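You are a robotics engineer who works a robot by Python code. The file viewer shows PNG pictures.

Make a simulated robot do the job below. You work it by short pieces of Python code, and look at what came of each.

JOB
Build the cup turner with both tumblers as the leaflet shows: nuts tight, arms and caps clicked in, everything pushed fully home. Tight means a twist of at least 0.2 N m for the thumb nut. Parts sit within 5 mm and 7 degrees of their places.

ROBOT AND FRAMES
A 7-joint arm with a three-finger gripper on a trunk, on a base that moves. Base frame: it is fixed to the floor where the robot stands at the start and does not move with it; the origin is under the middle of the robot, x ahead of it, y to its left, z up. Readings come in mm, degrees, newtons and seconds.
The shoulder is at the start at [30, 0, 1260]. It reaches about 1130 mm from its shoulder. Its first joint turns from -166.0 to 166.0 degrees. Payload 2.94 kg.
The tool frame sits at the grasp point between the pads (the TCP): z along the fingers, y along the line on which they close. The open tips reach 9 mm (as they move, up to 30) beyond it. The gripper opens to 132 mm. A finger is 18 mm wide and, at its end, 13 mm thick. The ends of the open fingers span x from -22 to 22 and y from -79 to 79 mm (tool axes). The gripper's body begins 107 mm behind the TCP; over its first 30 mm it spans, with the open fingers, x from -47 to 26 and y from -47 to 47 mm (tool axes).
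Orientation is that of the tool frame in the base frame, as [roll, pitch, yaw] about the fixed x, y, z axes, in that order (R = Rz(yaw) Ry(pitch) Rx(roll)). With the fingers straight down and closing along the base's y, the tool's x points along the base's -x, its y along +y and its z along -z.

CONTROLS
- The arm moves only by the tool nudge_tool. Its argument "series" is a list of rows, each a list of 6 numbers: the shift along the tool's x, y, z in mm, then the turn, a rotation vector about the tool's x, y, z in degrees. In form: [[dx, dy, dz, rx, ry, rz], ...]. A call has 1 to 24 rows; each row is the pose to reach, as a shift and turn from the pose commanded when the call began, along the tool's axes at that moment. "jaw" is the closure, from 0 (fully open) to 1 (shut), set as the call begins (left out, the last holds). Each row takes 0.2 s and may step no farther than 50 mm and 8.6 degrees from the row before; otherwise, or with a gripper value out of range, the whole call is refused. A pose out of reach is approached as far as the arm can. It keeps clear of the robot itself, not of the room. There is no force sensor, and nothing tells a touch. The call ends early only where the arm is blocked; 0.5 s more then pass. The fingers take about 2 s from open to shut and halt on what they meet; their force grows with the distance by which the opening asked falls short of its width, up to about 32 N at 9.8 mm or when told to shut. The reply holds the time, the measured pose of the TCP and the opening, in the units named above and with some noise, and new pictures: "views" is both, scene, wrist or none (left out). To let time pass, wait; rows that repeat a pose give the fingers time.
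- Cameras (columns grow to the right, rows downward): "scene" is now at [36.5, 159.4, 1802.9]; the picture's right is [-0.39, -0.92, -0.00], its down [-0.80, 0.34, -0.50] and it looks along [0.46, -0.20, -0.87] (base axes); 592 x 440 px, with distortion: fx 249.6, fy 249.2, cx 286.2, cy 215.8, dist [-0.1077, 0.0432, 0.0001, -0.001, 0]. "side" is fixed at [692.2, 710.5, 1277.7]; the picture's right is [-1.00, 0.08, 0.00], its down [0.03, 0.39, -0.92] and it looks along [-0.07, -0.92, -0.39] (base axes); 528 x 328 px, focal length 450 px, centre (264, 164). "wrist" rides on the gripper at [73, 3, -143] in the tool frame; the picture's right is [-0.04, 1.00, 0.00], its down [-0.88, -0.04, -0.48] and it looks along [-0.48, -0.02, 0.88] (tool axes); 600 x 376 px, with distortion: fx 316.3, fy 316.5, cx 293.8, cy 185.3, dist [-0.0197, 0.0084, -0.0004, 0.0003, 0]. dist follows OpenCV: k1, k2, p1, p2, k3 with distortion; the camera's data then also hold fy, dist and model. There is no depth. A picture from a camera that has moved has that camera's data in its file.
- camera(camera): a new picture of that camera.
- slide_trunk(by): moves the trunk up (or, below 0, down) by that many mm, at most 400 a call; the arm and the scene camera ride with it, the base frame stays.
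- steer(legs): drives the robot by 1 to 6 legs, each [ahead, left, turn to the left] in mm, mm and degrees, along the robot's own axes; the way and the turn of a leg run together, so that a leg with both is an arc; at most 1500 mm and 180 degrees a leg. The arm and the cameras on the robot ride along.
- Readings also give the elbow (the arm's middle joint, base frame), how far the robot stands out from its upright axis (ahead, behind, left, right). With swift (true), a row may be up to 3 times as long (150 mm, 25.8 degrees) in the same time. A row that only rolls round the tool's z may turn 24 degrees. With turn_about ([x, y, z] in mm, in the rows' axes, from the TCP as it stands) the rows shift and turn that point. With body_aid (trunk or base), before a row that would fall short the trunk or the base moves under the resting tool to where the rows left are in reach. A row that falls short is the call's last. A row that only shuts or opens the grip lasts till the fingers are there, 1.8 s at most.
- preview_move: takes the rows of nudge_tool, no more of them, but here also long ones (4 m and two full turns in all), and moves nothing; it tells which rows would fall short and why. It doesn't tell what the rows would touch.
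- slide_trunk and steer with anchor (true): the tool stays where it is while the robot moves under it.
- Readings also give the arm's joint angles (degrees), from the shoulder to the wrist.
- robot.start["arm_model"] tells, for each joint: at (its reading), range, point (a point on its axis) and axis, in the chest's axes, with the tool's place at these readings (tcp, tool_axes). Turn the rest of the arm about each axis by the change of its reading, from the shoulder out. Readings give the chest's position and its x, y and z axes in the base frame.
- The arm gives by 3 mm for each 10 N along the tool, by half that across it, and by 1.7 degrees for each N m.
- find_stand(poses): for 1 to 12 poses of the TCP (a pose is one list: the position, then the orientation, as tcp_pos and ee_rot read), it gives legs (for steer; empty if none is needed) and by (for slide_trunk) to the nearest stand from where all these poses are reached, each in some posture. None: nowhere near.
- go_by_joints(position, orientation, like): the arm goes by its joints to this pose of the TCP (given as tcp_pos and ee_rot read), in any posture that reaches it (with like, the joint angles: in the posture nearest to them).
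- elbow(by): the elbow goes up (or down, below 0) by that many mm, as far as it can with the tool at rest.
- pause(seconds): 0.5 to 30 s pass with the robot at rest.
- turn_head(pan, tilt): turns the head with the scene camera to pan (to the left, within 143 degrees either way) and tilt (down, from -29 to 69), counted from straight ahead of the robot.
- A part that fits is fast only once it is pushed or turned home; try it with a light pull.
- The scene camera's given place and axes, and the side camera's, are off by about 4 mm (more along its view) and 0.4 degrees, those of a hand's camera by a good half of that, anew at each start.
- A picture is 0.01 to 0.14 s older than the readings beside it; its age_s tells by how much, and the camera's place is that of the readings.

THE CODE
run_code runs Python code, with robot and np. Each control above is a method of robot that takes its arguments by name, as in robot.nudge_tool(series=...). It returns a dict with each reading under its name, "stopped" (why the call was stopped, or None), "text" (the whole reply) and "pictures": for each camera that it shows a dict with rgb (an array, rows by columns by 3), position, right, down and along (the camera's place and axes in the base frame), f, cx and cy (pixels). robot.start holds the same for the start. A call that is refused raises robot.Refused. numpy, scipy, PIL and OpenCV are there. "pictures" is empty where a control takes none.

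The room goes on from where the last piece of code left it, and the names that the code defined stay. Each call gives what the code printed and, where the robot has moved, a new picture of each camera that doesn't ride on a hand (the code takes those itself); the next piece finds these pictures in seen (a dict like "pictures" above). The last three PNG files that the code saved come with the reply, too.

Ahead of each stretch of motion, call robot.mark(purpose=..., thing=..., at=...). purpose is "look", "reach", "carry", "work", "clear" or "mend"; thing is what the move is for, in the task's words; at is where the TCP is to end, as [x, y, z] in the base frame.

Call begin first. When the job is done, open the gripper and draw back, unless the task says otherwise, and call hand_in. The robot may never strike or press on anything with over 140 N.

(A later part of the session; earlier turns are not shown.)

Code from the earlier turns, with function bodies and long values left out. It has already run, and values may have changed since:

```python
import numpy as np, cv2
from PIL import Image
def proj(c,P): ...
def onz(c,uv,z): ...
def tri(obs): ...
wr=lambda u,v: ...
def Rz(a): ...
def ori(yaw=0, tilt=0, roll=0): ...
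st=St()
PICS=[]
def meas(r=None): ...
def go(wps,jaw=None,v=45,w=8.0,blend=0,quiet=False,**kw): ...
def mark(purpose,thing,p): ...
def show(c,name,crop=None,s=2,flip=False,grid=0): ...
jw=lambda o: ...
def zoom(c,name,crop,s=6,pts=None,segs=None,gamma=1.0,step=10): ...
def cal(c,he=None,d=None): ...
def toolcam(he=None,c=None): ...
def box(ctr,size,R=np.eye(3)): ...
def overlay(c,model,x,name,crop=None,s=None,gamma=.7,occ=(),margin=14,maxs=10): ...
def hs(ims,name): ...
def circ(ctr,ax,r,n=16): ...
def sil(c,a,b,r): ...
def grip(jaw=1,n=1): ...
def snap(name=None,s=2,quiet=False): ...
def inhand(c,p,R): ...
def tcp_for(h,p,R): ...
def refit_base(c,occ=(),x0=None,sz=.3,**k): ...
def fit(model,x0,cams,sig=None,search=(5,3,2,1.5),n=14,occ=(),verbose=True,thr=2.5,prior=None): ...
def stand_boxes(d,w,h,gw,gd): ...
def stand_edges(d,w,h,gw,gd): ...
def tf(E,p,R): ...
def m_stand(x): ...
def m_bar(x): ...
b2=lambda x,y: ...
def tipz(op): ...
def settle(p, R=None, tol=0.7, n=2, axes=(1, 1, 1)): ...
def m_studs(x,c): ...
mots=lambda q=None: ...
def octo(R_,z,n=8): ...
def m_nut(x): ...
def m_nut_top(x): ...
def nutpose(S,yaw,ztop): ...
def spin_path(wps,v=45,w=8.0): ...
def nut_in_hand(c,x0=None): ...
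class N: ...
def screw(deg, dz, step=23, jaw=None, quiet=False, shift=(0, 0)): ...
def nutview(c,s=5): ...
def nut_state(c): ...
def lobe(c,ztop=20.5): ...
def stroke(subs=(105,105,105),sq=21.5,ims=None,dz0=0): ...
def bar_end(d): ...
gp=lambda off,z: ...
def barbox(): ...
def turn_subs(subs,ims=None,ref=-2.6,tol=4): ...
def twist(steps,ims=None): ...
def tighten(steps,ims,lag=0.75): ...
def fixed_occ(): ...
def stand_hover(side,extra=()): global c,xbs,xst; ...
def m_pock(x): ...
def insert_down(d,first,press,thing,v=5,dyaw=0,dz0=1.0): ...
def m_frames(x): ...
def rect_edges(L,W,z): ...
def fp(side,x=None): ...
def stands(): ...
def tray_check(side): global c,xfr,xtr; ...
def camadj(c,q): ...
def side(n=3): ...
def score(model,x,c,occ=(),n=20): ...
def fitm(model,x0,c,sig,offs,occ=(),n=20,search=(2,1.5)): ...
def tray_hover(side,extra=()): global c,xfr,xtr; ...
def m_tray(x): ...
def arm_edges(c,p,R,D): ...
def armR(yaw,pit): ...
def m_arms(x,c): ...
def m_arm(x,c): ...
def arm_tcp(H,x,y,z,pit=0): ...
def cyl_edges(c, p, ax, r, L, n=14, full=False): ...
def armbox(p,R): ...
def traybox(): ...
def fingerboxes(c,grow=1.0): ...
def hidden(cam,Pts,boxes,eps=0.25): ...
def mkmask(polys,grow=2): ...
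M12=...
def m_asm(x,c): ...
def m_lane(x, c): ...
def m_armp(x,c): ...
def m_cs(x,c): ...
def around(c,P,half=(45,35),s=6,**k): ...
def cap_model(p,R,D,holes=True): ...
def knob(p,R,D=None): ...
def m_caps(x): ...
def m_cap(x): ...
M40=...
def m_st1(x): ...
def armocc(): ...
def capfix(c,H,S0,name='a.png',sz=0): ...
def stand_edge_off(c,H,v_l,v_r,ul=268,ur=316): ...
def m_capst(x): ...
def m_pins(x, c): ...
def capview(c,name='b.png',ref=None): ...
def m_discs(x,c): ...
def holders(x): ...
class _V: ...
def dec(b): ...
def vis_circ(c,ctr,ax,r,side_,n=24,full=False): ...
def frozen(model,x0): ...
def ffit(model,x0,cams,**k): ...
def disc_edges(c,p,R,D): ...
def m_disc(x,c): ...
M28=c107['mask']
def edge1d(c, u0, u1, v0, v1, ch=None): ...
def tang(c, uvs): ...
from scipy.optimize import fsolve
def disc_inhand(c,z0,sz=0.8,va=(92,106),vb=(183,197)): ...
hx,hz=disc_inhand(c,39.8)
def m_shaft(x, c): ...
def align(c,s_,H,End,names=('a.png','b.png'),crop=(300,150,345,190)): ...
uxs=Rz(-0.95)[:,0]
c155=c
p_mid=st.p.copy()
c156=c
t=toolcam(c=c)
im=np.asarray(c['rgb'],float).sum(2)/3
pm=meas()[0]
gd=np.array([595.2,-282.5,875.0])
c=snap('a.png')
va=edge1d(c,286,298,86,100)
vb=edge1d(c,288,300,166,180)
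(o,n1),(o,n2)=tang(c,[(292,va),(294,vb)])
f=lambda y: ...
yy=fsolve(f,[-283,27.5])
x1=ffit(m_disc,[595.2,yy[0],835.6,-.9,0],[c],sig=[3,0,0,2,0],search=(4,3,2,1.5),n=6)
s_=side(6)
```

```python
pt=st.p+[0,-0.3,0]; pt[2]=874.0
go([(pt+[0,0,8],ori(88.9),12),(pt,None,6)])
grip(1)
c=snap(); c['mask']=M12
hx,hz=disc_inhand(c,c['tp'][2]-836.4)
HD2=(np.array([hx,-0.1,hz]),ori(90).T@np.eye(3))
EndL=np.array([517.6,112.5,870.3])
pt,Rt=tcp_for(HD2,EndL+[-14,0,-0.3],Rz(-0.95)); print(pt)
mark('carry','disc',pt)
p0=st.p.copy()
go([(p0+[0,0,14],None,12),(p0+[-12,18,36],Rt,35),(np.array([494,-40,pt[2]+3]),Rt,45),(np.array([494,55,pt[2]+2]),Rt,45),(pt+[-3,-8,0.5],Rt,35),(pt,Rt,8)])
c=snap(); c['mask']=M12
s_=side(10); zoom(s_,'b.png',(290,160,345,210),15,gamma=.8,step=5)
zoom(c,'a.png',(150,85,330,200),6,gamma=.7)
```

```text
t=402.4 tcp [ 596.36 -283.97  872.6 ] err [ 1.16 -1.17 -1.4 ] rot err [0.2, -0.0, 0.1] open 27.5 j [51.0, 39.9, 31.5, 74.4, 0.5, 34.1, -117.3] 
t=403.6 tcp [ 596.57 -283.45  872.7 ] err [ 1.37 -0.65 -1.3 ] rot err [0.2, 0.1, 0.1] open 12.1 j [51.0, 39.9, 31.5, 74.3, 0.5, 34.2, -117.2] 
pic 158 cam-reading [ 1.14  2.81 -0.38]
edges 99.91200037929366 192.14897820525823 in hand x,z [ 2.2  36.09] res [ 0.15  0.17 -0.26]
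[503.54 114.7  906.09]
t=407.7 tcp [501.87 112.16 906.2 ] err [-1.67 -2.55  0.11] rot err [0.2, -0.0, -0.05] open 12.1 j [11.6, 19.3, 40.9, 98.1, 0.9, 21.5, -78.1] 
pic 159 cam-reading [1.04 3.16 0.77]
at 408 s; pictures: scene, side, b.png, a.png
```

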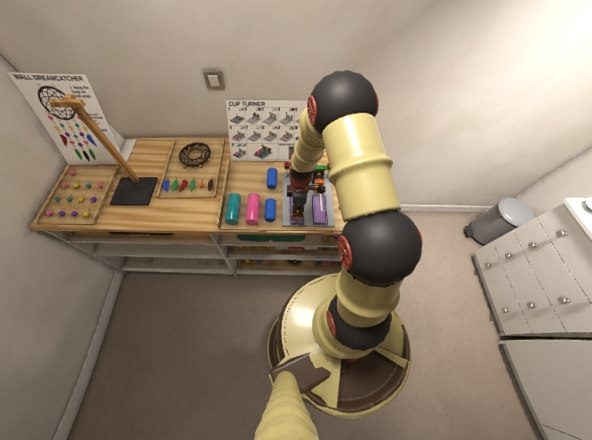

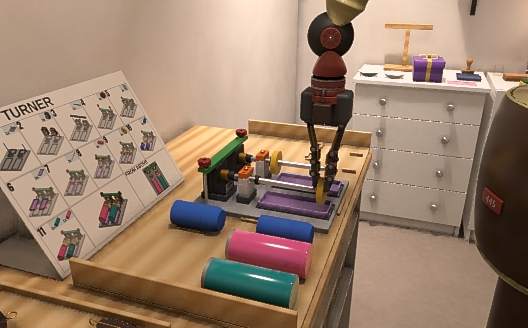

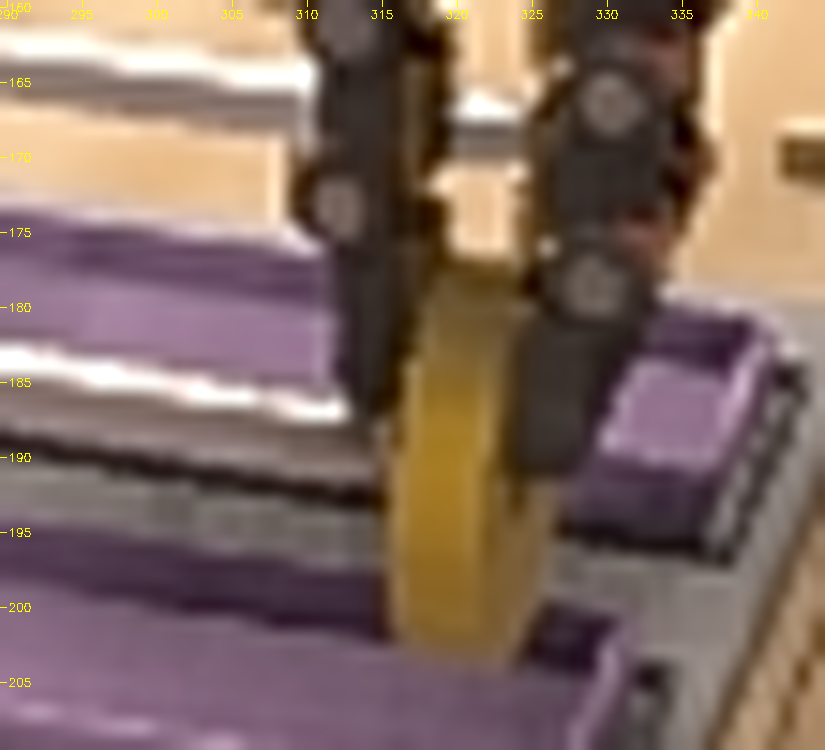

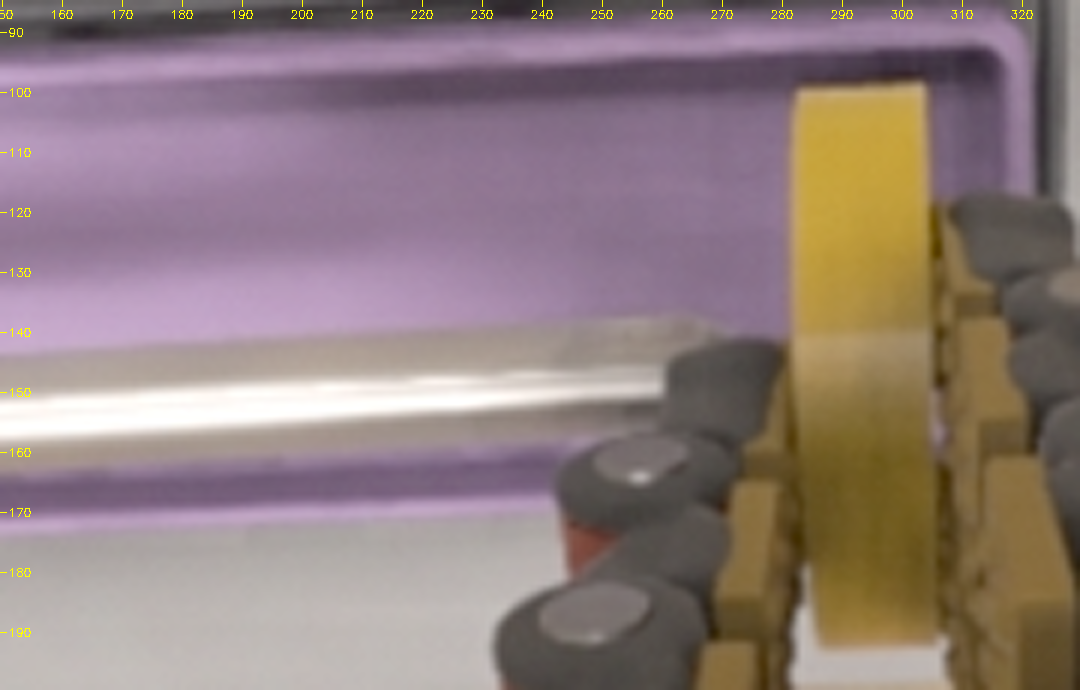

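```python
p_in=st.p+[0,-0.3,0.4]; m0=meas()[0]
mark('work','disc',m0+uxs*131)
go([(p_in+uxs*6,None,5),(p_in+uxs*26,None,4)])
e=meas()[0]-st.p
if e[0]>-3.5:
    go([(p_in+uxs*100+[0,0,-0.2],None,18)])
c=snap('a.png'); c['mask']=M12
s_=side(6); zoom(s_,'b.png',(235,145,295,205),14,gamma=.8,step=5)
```

```text
t=409.5 tcp [528.72 111.75 907.8 ] err [-0.81 -2.23  1.31] rot err [0.1, 0.1, -0.05] open 12.1 j [12.3, 21.8, 39.4, 94.7, 0.8, 24.0, -78.8] 
t=410.9 tcp [603.64 112.22 907.8 ] err [ 0.12 -0.53  1.51] rot err [0.4, -0.21, 0.15] open 12.1 j [13.7, 30.1, 33.8, 85.6, 0.6, 30.0, -80.0] 
pic 160 cam-reading [ 0.19  1.88 -1.39]
at 411 s; pictures: scene, side, a.png, b.png
```

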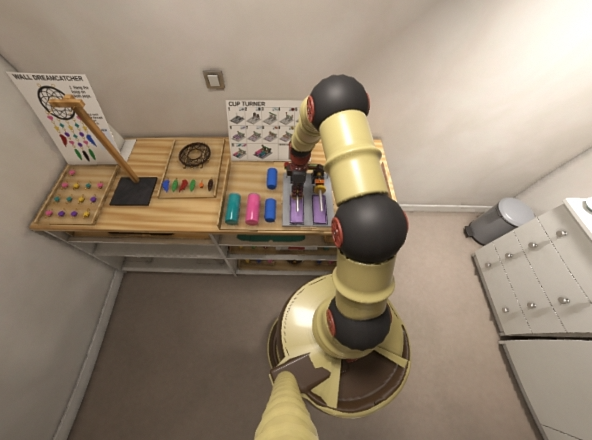

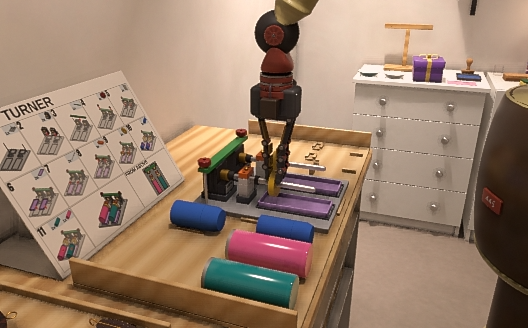

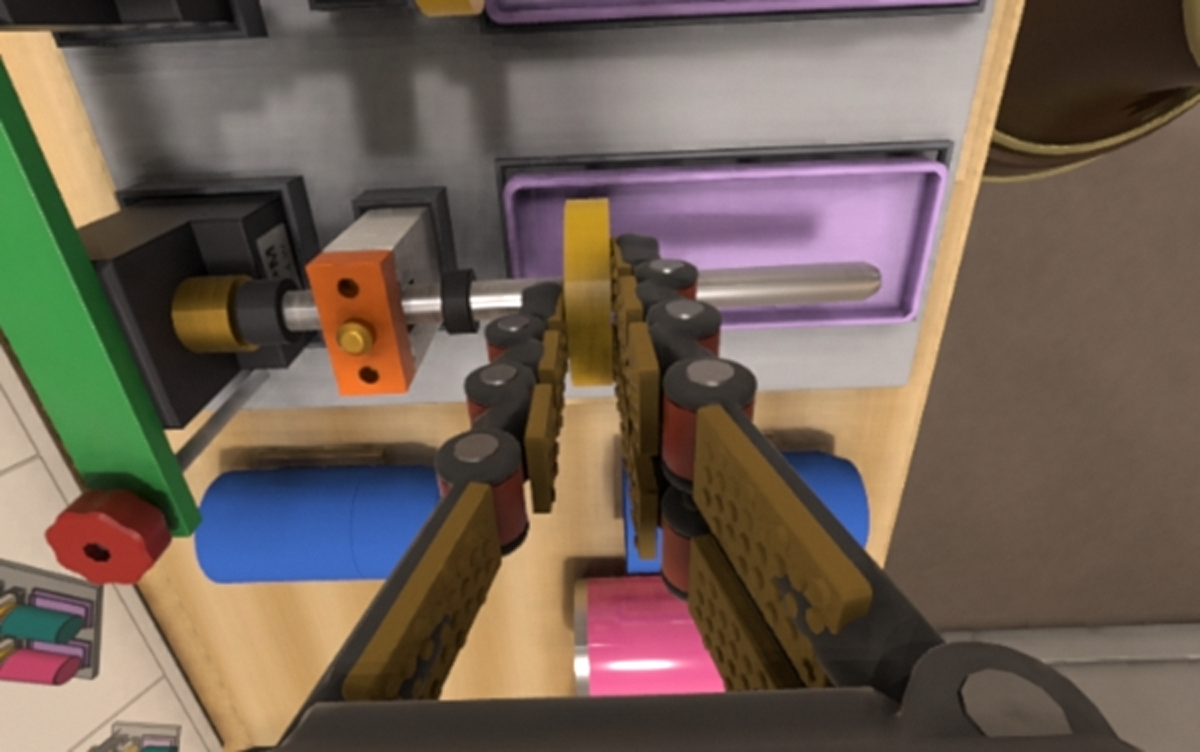

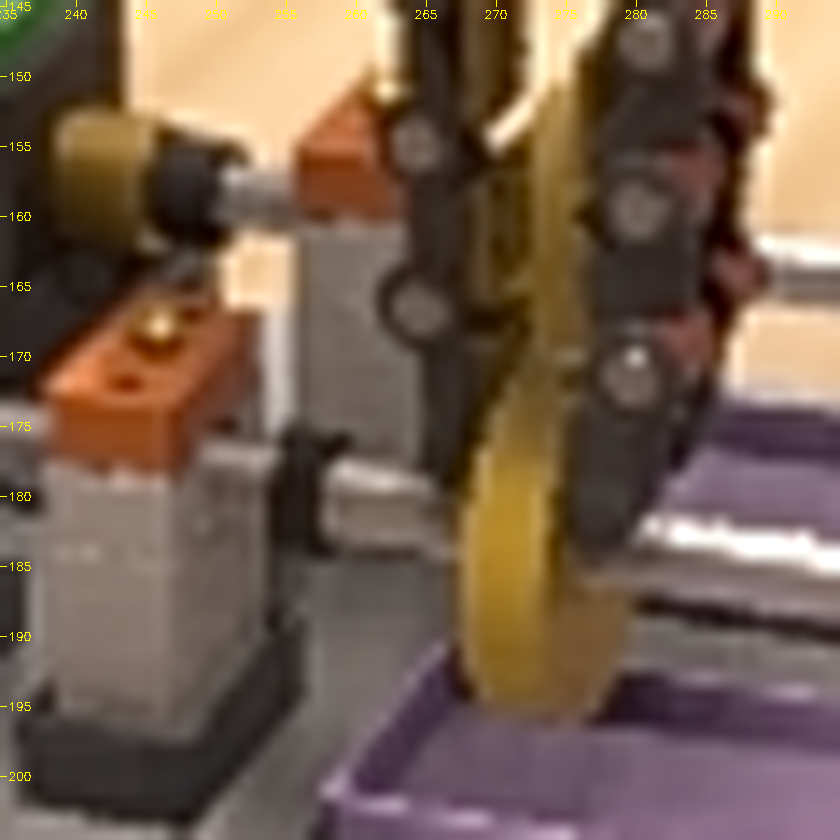

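```python
go([(st.p.copy(),None),(st.p.copy(),None),(st.p+[0,-0.6,2],None),(st.p+[0,-0.6,4],None)],jaw=jw(17))
grip(1)
c=snap(); c['mask']=M12
hx,hz=disc_inhand(c,c['tp'][2]-871.3,sz=1.5)
print(c['tp'])
```

```text
t=412.8 tcp [602.66 110.71 911.6 ] err [-0.86 -1.44  1.31] rot err [0.3, -0.3, 0.05] open 16.8 j [13.8, 29.8, 33.7, 85.7, 0.5, 30.3, -80.0] 
t=413.7 tcp [603.81 110.55 909.7 ] err [ 0.29 -1.59 -0.59] rot err [0.3, -0.2, 0.05] open 12.2 j [13.7, 29.9, 33.7, 85.7, 0.5, 30.3, -80.0] 
pic 161 cam-reading [1.42 1.96 0.17]
edges 98.78164645732413 191.1880419128095 in hand x,z [ 2.74 36.4 ] res [ 0.41  0.46 -1.34]
[603.81 110.55 909.7 ]
at 414 s; pictures: scene, side
```

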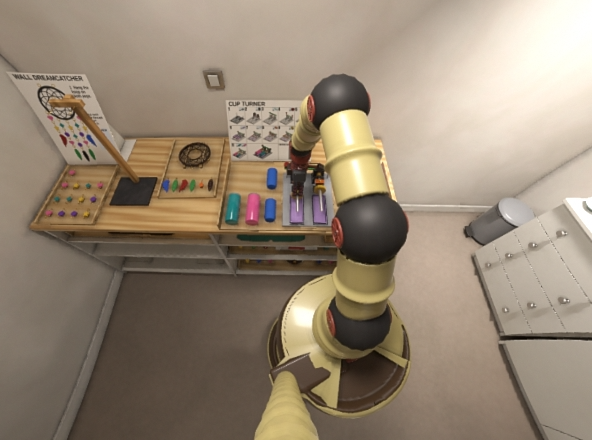

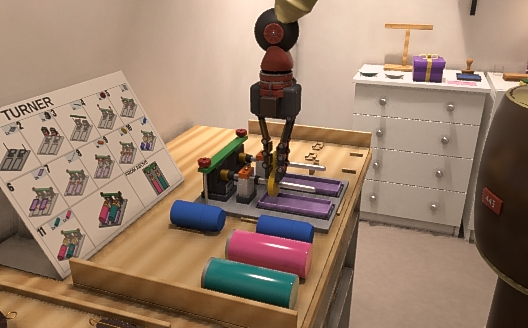

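```python
s_old=s_; s_=side(10)
hs([zoom(k,None,(250,160,290,200),16,gamma=.6,step=5) for k in(s_old,s_)],'a.png')
for k in(s_old,s_):
    im=np.asarray(k['rgb'],float).sum(2)/3
    w=im[150:175,260:285]; 
    print(np.round(im[162:172,263:267].mean(1)), np.round(im[167:177,278:282].mean(1)))
a=np.asarray(s_old['rgb'],np.float32).mean(2)[95:175,258:295]; b=np.asarray(s_['rgb'],np.float32).mean(2)[95:175,258:295]
wm=np.eye(2,3,dtype=np.float32); cc,wm=cv2.findTransformECC(a[:35],b[:35],wm,cv2.MOTION_TRANSLATION); print(wm[:,2])
```

```text
[44. 39. 26. 38. 65. 68. 52. 33. 51. 55.] [28. 57. 42. 82. 70. 71. 59. 32. 34. 31.]
[28. 32. 65. 71. 64. 35. 39. 54. 57. 56.] [48. 66. 71. 73. 69. 34. 29. 31. 33. 32.]
[-0.18 -1.34]
at 414 s; pictures: a.png
```

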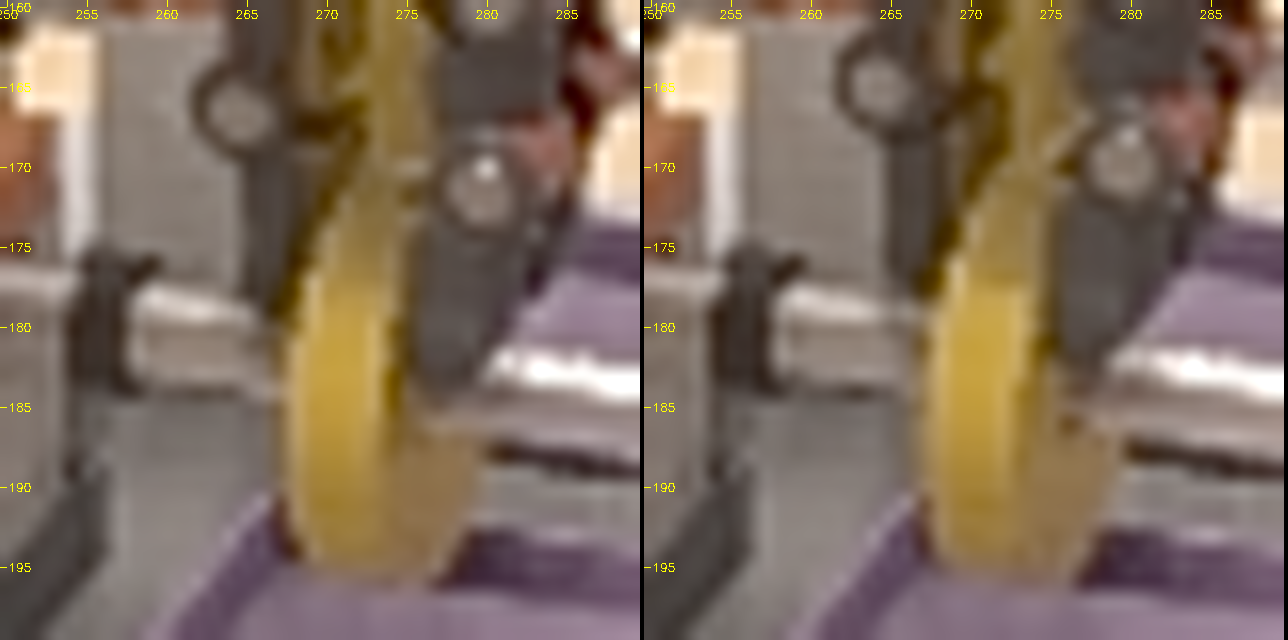

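```python
p_in=st.p+[0,0,-0.6]
go([(p_in+uxs*14,None,10),(p_in+uxs*27.5,None,5)])
c=snap(); c162=c
zoom(c,'a.png',(150,90,330,200),6,gamma=.6)
print(np.round(np.asarray(c['rgb'],float).sum(2)[131:136,256:286].mean(0)/3))
```

```text
t=415.2 tcp [631.12 108.59 911.3 ] err [ 0.1  -3.1   1.61] rot err [0.3, -0.2, 0.05] open 12.2 j [14.3, 32.9, 31.9, 81.8, 0.5, 32.9, -80.6] 
pic 162 cam-reading [ 0.76  2.67 -0.81]
[ 71.  68.  66.  43.  28.  27.  31.  35.  49.  59.  64.  68.  60.  43.  37.  37.  37.  37.  37.  37.  36.  34.  34.  32.  26.  43.  86. 109. 108. 105.]
at 415 s; pictures: scene, side, a.png
```

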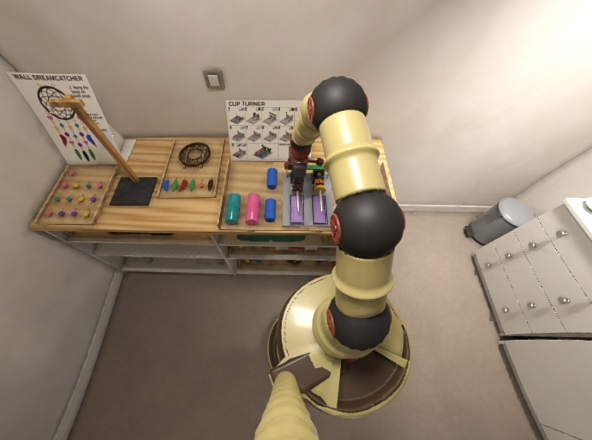

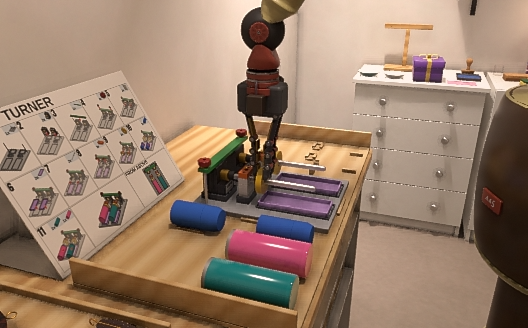

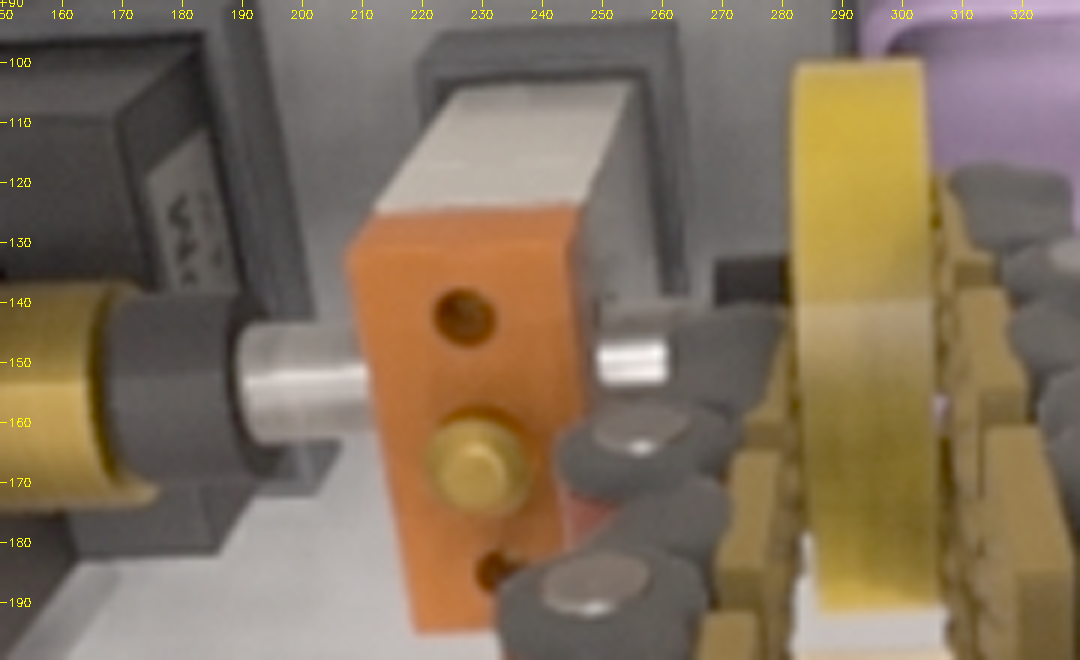

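```python
p_mid=st.p.copy()
go([(p_mid+uxs*6.2+[0,-0.5,0],None,2.5)])
c=snap(); c163=c
Image.fromarray(np.vstack([zoom(k,None,(135,125,315,185),6,gamma=.6) for k in(c156,c162,c163)])).save('a.png')
print(np.round(np.asarray(c['rgb'],float).sum(2)[132:137,256:286].mean(0)/3))
```

```text
t=415.9 tcp [633.12 110.   912.4 ] err [-4.09 -1.09  2.71] rot err [0.3, 0.3, 0.15] open 12.2 j [14.4, 33.6, 31.5, 80.8, 0.7, 34.0, -80.8] 
pic 163 cam-reading [ 1.59  1.91 -0.72]
[ 64.  70.  71.  70.  66.  63.  55.  37.  31.  29.  33.  43.  65.  67.  60.  42.  32.  31.  31.  31.  30.  29.  29.  27.  24.  33.  75. 109. 109. 107.]
at 416 s; pictures: scene, side, a.png
```

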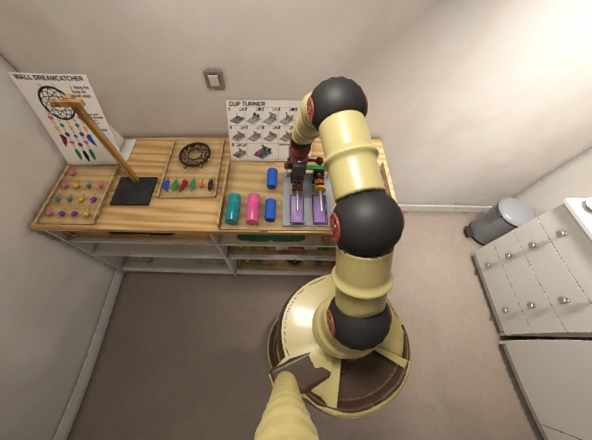

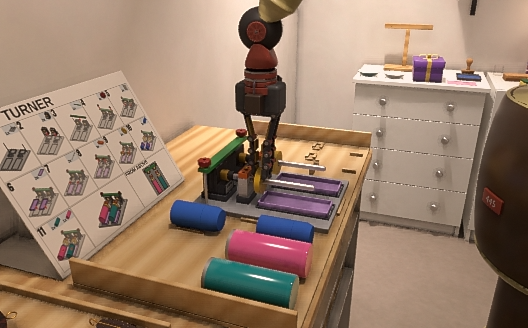

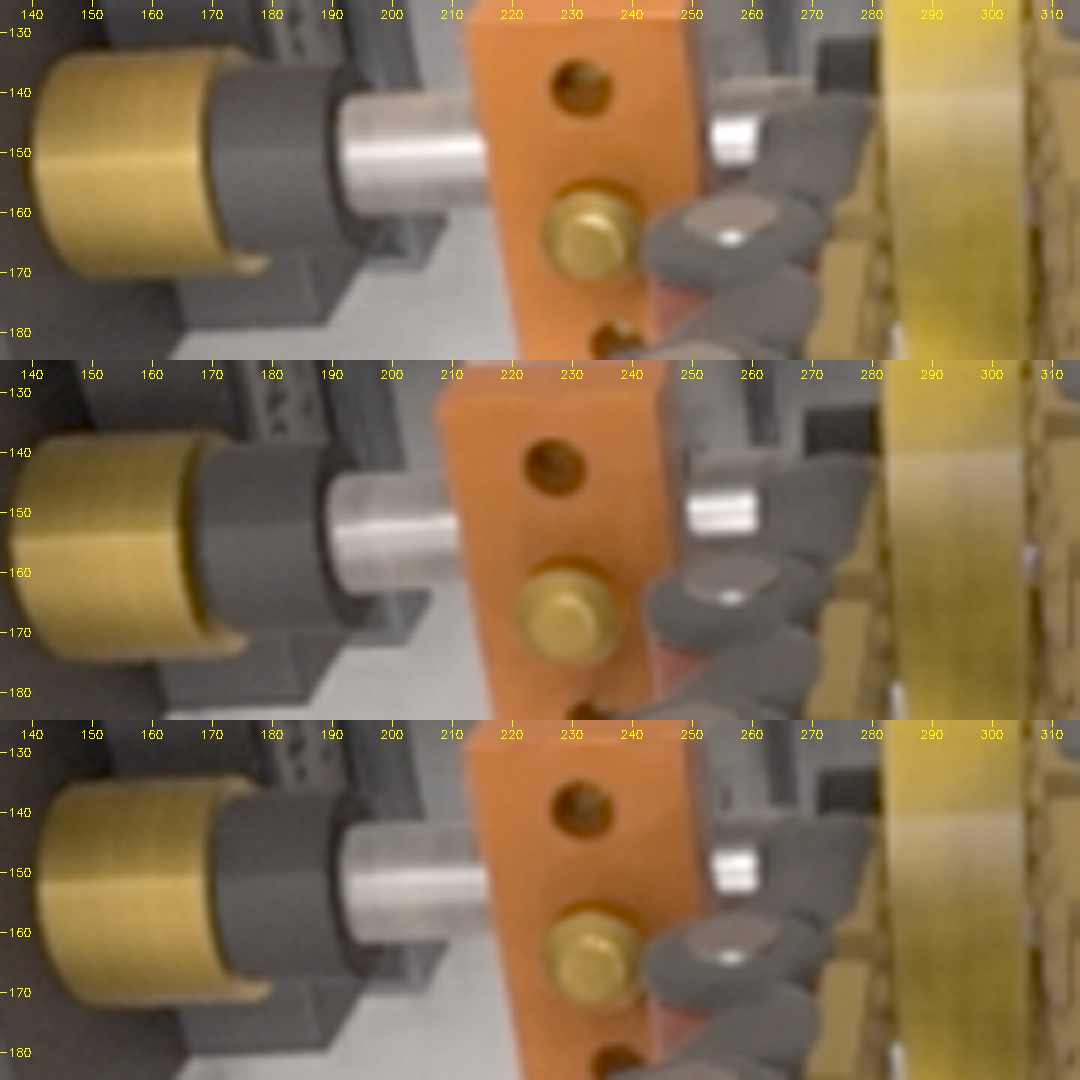

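```python
go([(np.array([meas()[0][0]-0.3,st.p[1],st.p[2]+0.6]),None)])
for i in range(len(PICS)):
    k=cal(PICS[i]); 
    P_=np.array([[790,228,833],[612,228,833],[620,310,838]],float); q=proj(k,P_); dep=(P_-k['position'])@k['along']
    ok=(q[:,0]>10)&(q[:,0]<590)&(q[:,1]>5)&(q[:,1]<335)&(dep>0)
    face=k['position'][0]-P_[:,0]
    if (ok&(face>15)).any(): print(i,np.round(k['position']),[(np.round(q[j]).tolist(),round(face[j])) for j in range(3) if ok[j] and face[j]>15])
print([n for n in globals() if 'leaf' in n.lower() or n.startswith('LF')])
```

```text
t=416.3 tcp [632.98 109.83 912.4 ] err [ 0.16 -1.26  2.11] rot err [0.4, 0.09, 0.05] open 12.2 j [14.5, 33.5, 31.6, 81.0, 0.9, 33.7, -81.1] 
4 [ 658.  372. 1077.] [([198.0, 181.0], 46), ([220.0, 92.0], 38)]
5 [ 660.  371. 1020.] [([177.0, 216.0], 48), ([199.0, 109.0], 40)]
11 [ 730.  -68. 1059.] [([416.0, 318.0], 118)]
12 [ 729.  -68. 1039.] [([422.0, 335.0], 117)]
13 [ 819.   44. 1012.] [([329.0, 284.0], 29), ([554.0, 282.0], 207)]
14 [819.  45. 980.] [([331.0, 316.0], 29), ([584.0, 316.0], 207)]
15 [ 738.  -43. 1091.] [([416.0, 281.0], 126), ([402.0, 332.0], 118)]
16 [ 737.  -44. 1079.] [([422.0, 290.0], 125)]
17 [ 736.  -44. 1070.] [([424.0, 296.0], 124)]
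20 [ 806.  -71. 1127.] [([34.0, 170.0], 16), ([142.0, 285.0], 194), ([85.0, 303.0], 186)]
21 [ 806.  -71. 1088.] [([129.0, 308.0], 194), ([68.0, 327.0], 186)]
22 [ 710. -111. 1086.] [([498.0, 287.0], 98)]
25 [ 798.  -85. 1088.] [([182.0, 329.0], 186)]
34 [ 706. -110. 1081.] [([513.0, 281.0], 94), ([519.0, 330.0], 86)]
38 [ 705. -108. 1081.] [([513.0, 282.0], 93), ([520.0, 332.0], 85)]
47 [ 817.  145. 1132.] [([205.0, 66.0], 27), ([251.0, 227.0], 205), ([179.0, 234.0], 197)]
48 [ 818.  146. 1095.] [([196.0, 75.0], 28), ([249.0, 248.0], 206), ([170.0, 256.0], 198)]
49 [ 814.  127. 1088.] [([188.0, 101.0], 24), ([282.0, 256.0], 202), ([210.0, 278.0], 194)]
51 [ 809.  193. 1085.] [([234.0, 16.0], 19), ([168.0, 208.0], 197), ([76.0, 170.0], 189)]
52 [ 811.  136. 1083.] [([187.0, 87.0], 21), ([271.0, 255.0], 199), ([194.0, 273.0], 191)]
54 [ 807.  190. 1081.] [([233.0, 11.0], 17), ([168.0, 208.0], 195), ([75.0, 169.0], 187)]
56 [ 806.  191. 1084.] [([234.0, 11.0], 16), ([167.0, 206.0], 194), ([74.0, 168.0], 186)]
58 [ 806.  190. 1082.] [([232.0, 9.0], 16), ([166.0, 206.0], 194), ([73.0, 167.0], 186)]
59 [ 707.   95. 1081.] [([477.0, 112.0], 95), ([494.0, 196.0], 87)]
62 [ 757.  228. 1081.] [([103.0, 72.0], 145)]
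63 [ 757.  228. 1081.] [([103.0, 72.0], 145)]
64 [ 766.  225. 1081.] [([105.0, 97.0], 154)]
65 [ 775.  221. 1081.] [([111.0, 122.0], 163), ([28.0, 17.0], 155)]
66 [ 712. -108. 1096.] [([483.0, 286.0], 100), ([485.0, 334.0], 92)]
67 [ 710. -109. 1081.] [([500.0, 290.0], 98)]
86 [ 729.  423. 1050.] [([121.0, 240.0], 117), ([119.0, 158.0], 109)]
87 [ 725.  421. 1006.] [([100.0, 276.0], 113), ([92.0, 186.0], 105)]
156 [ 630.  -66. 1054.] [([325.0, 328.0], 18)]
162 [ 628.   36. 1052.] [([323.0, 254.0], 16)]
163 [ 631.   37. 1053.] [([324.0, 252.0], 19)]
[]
at 416 s; pictures: scene, side
```

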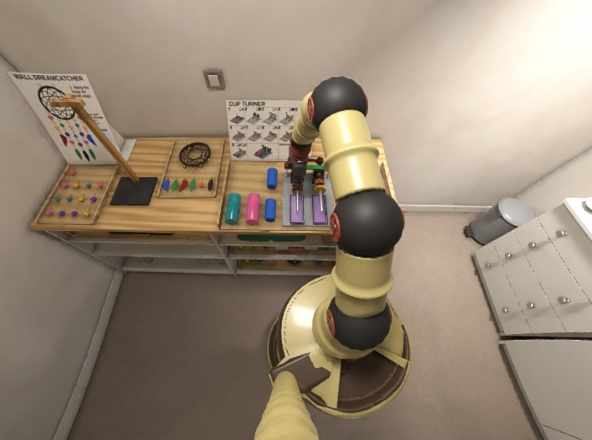

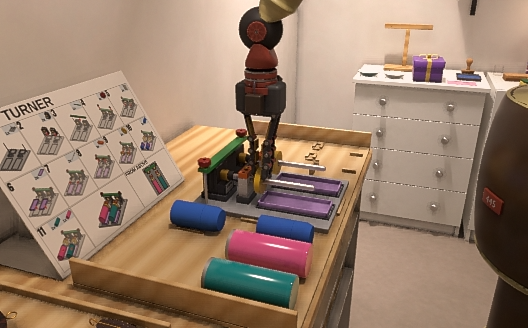

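```python
show(PICS[48],'a.png'); show(PICS[5],'b.png'); show(PICS[86],'c.png')
```

```text
at 416 s; pictures: a.png, b.png, c.png
```

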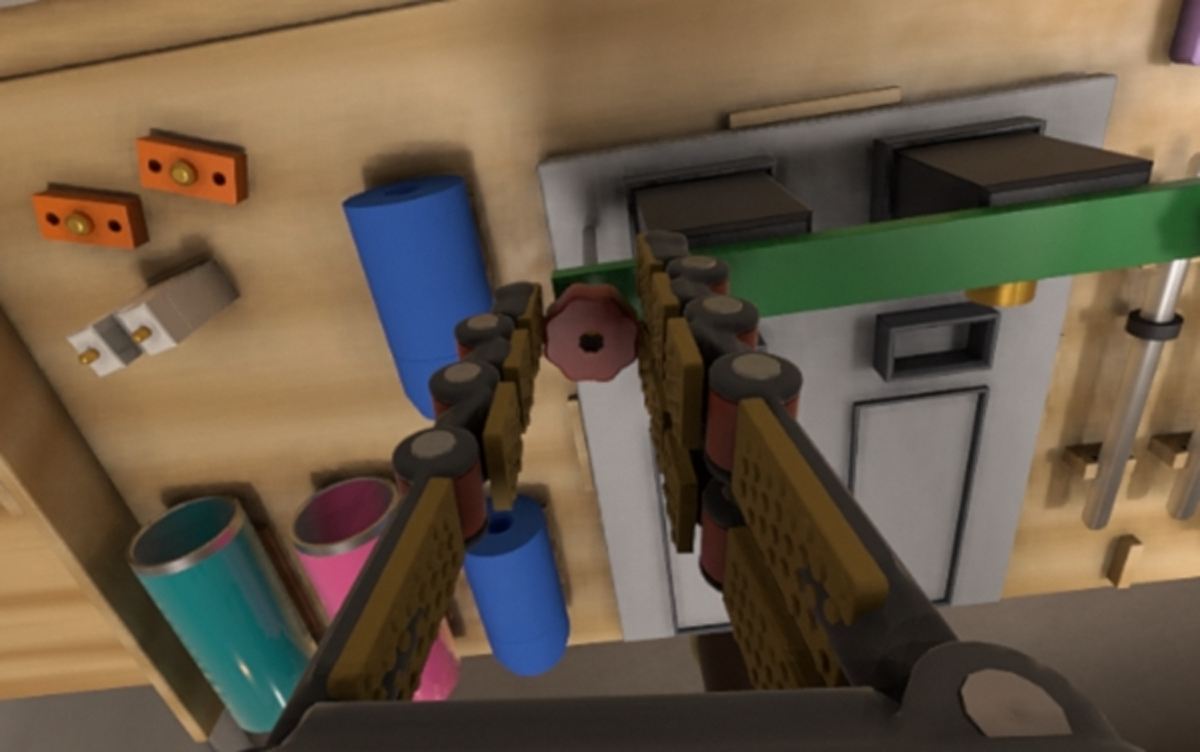

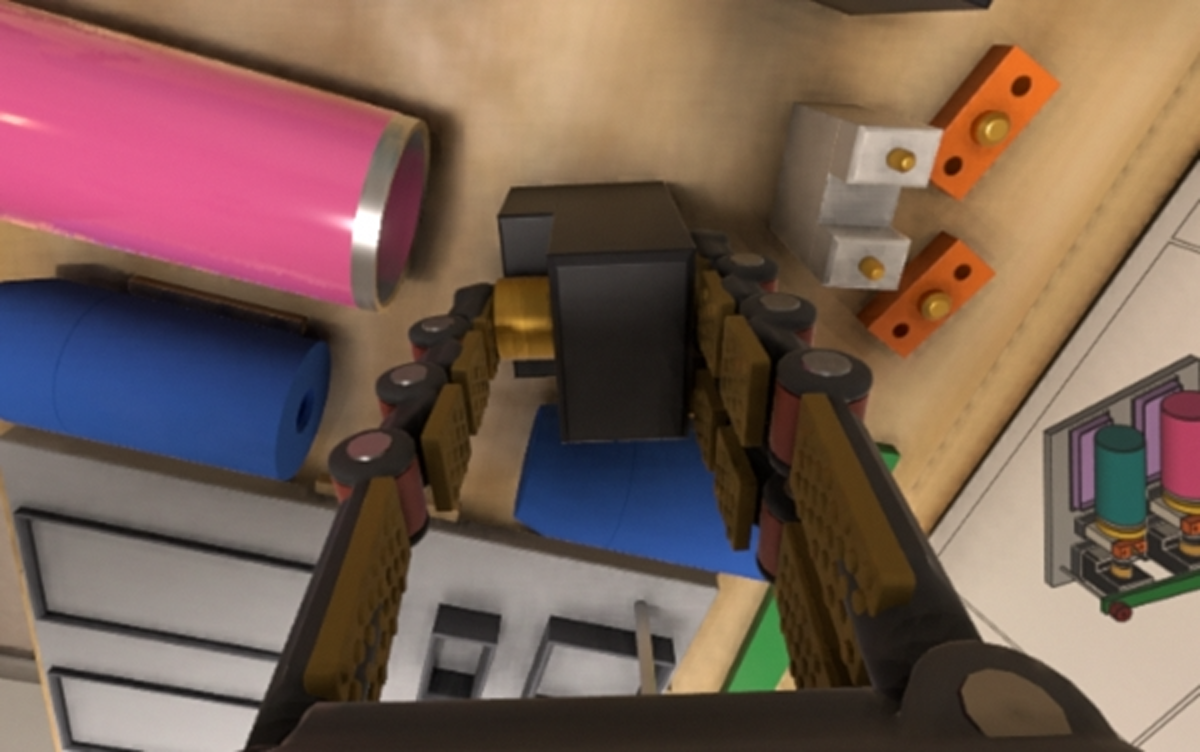

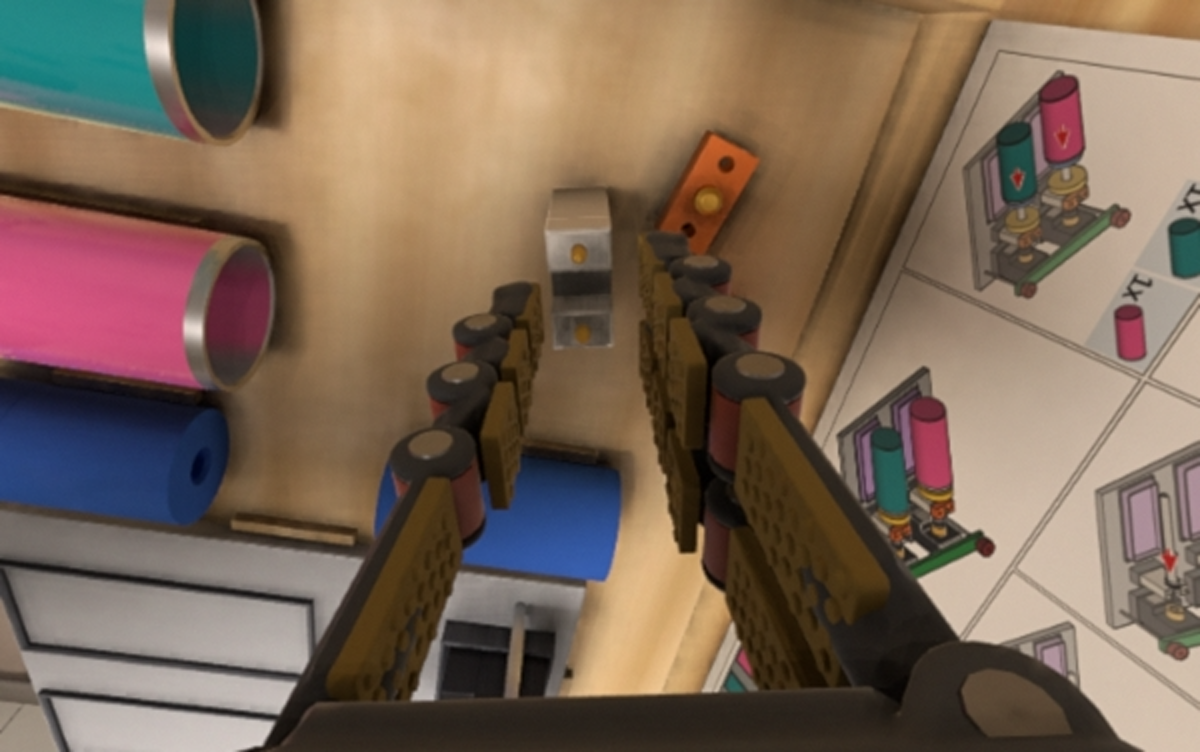

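```python
c5,c48,c86,c160,c129=[dict(cal(PICS[i])) for i in(5,48,86,160,129)]
c118=dict(cal(PICS[118])); c136=dict(cal(PICS[136])); c4=dict(cal(PICS[4])); c1=dict(cal(PICS[1]))
print('near foam hole',tri([(c5,wr(305,412)),(c86,wr(200,465)),(c48,wr(502,522))]))
print('far foam hole',onz(c48,wr(403,189),834))
print('near foam seam',onz(c5,wr(55,395),857),onz(c118,wr(985,5),858))
print('far foam seam',onz(c129,wr(893,351),858),onz(c160,wr(352,520),858))
print('far foam end centre',onz(c129,wr(912,247),834),onz(c118,wr(888,421),834))
def foam_edges(c,p,R,D):
    r,L,Lt,re,rh=D; ax=R[:,0]; P=lambda s:p-ax*s; E=[]
    for s0,s1 in[(0,Lt/3),(Lt/3,2*Lt/3),(2*Lt/3,Lt)]: E+=sil(c,P(s0),P(s1),r)
    E+=vis_circ(c,P(0),ax,r,1,n=24,full=True)
    if dec((c['position']-p)@ax>20): E+=circ(p,ax,rh,10)
    E+=vis_circ(c,P(L),ax,re,-1,n=20,full=True)
    a=sil(c,P(Lt),P(L),r); b=sil(c,P(Lt),P(L),re); E+=[(a[i][0],b[i][1]) for i in(0,1)]
    return E
def m_foams(x,c):
    E=[]
    for k in(0,1): E+=foam_edges(c,x[4*k:4*k+3],Rz(x[4*k+3]),x[8:13])
    return E,[]
xf0=np.array([612,228,834,-1, 790,226,834,-1, 25.5,115,100,21,7.])
for k,n in[(c5,'a.png'),(c129,'b.png'),(c160,'c.png')]: overlay(k,m_foams,xf0,n,crop=(0,0,600,376),s=2)
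```

```text
near foam hole (array([593.42, 230.7 , 830.53]), [0.6, 0.7, 0.4])
far foam hole [774.69 228.25 834.  ]
near foam seam [529.32 236.91 857.  ] [526.52 218.72 858.  ]
far foam seam [706.24 216.84 858.  ] [703.42 205.95 858.  ]
far foam end centre [675.4  228.94 834.  ] [672.88 228.09 834.  ]
at 416 s; pictures: a.png, b.png, c.png
```

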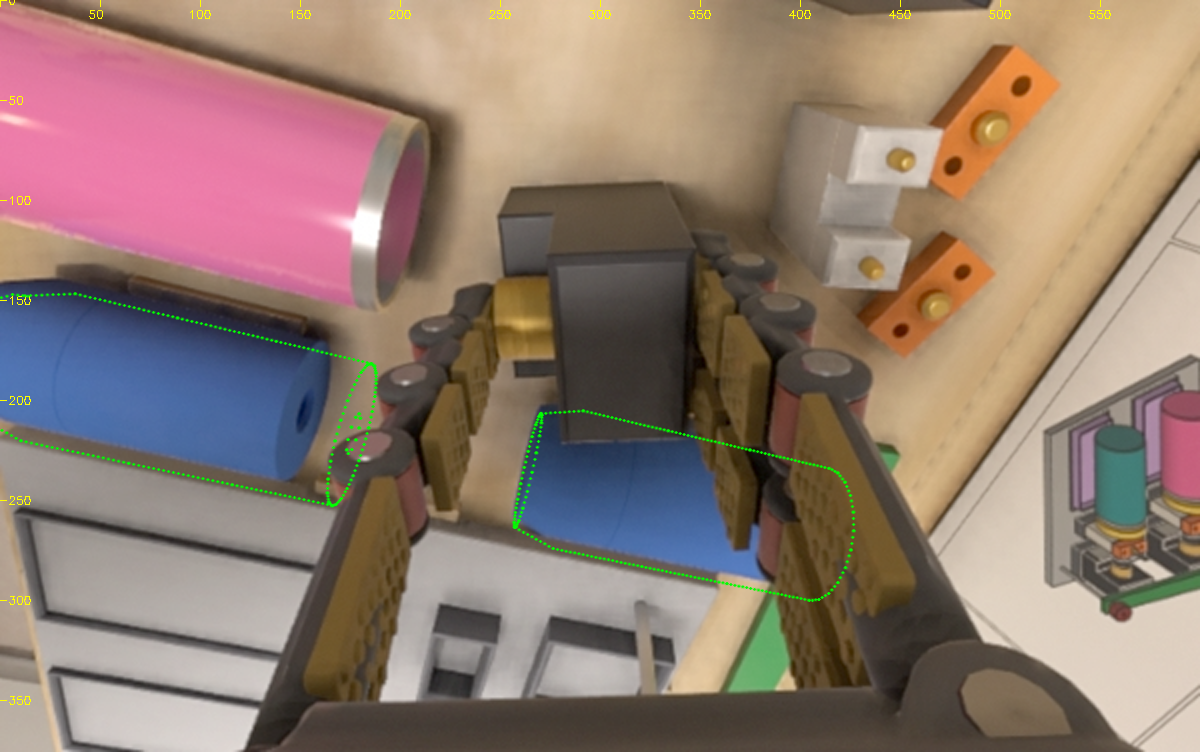

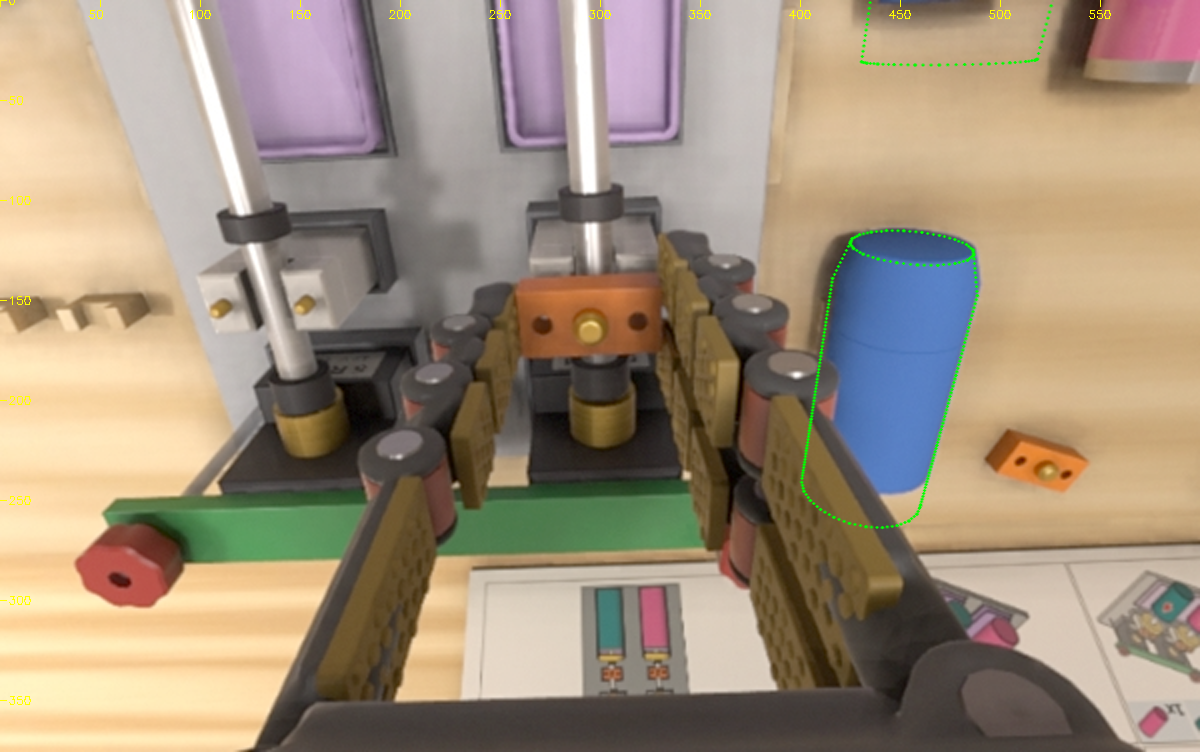

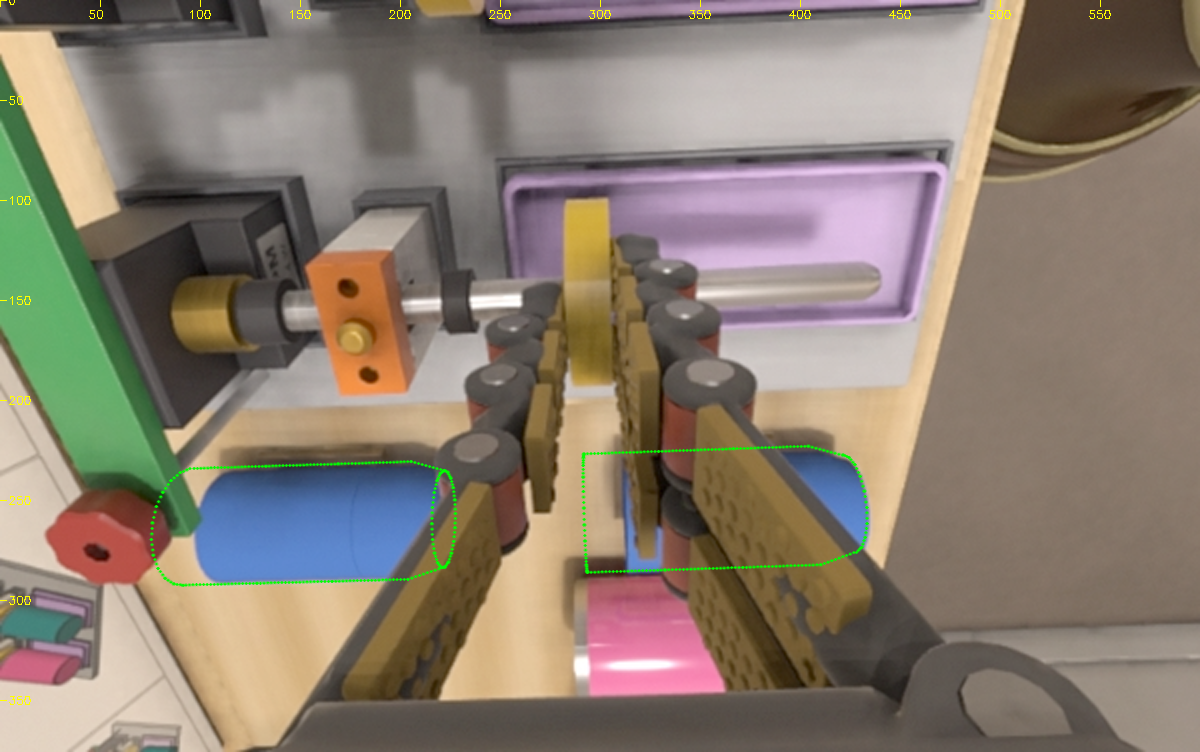

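```python
c160['mask']=M12; c129['mask']=M40; c118['mask']=M12
xf0=np.array([594,230.5,833,-1, 774,227.5,833,-1, 24.8,100,85,20.5,7.])
xfo=ffit(m_foams,xf0,[c5,c129,c160,c118,c48,c86],sig=[3,3,1.5,1]*2+[1,3,5,2,1],search=(5,3,2,1.5),n=6,occ=[box([738,156,912],[30,30,14])]+barbox())
overlay(c5,m_foams,xfo,'a.png',crop=(0,120,400,300),s=3); overlay(c160,m_foams,xfo,'b.png',crop=(80,200,450,310),s=3)
def tum_edges(c,p,R,D):
    r,L,r2=D; ax=R[:,0]; P=lambda s:p-ax*s; E=[]
    rr=lambda s:r+(r2-r)*s/L
    for s0,s1 in[(8,L/3),(L/3,2*L/3),(2*L/3,L-4)]:
        a=sil(c,P(s0),P(s1),rr(s0)); b=sil(c,P(s0),P(s1),rr(s1)); E+=[(a[i][0],b[i][1]) for i in(0,1)]
    E+=vis_circ(c,P(0),ax,r+.5,1,n=24,full=True)+vis_circ(c,P(L),ax,r2,-1,n=24,full=True)
    return E
def m_tums(x,c):
    E=[]
    for k in(0,1): E+=tum_edges(c,x[4*k:4*k+3],Rz(x[4*k+3]),x[8:11])
    return E,[]
s_=side(10)
xt0=np.array([619,310,838.5,-1, 620,400,838.5,-1, 30,145,30])
a=overlay(s_,m_tums,xt0,None,crop=(185,215,330,325),s=5,gamma=.9); b=overlay(c48,m_tums,xt0,None,crop=(50,220,250,376),s=4); hs([a,b],'c.png')
```

```text
fit [593.89 231.27 830.97  -1.25 773.97 228.76 831.98  -0.67  24.92  99.52  87.51  20.88   7.95] sd [0.05 0.11 0.1  0.12 0.06 0.13 0.11 0.11 0.05 0.1  0.65 0.12 0.21] n [312, 179, 221, 210, 296, 316] med px [0.22, 0.32, 0.49, 0.42, 0.29, 0.23]
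at 416 s; pictures: a.png, b.png, c.png
```

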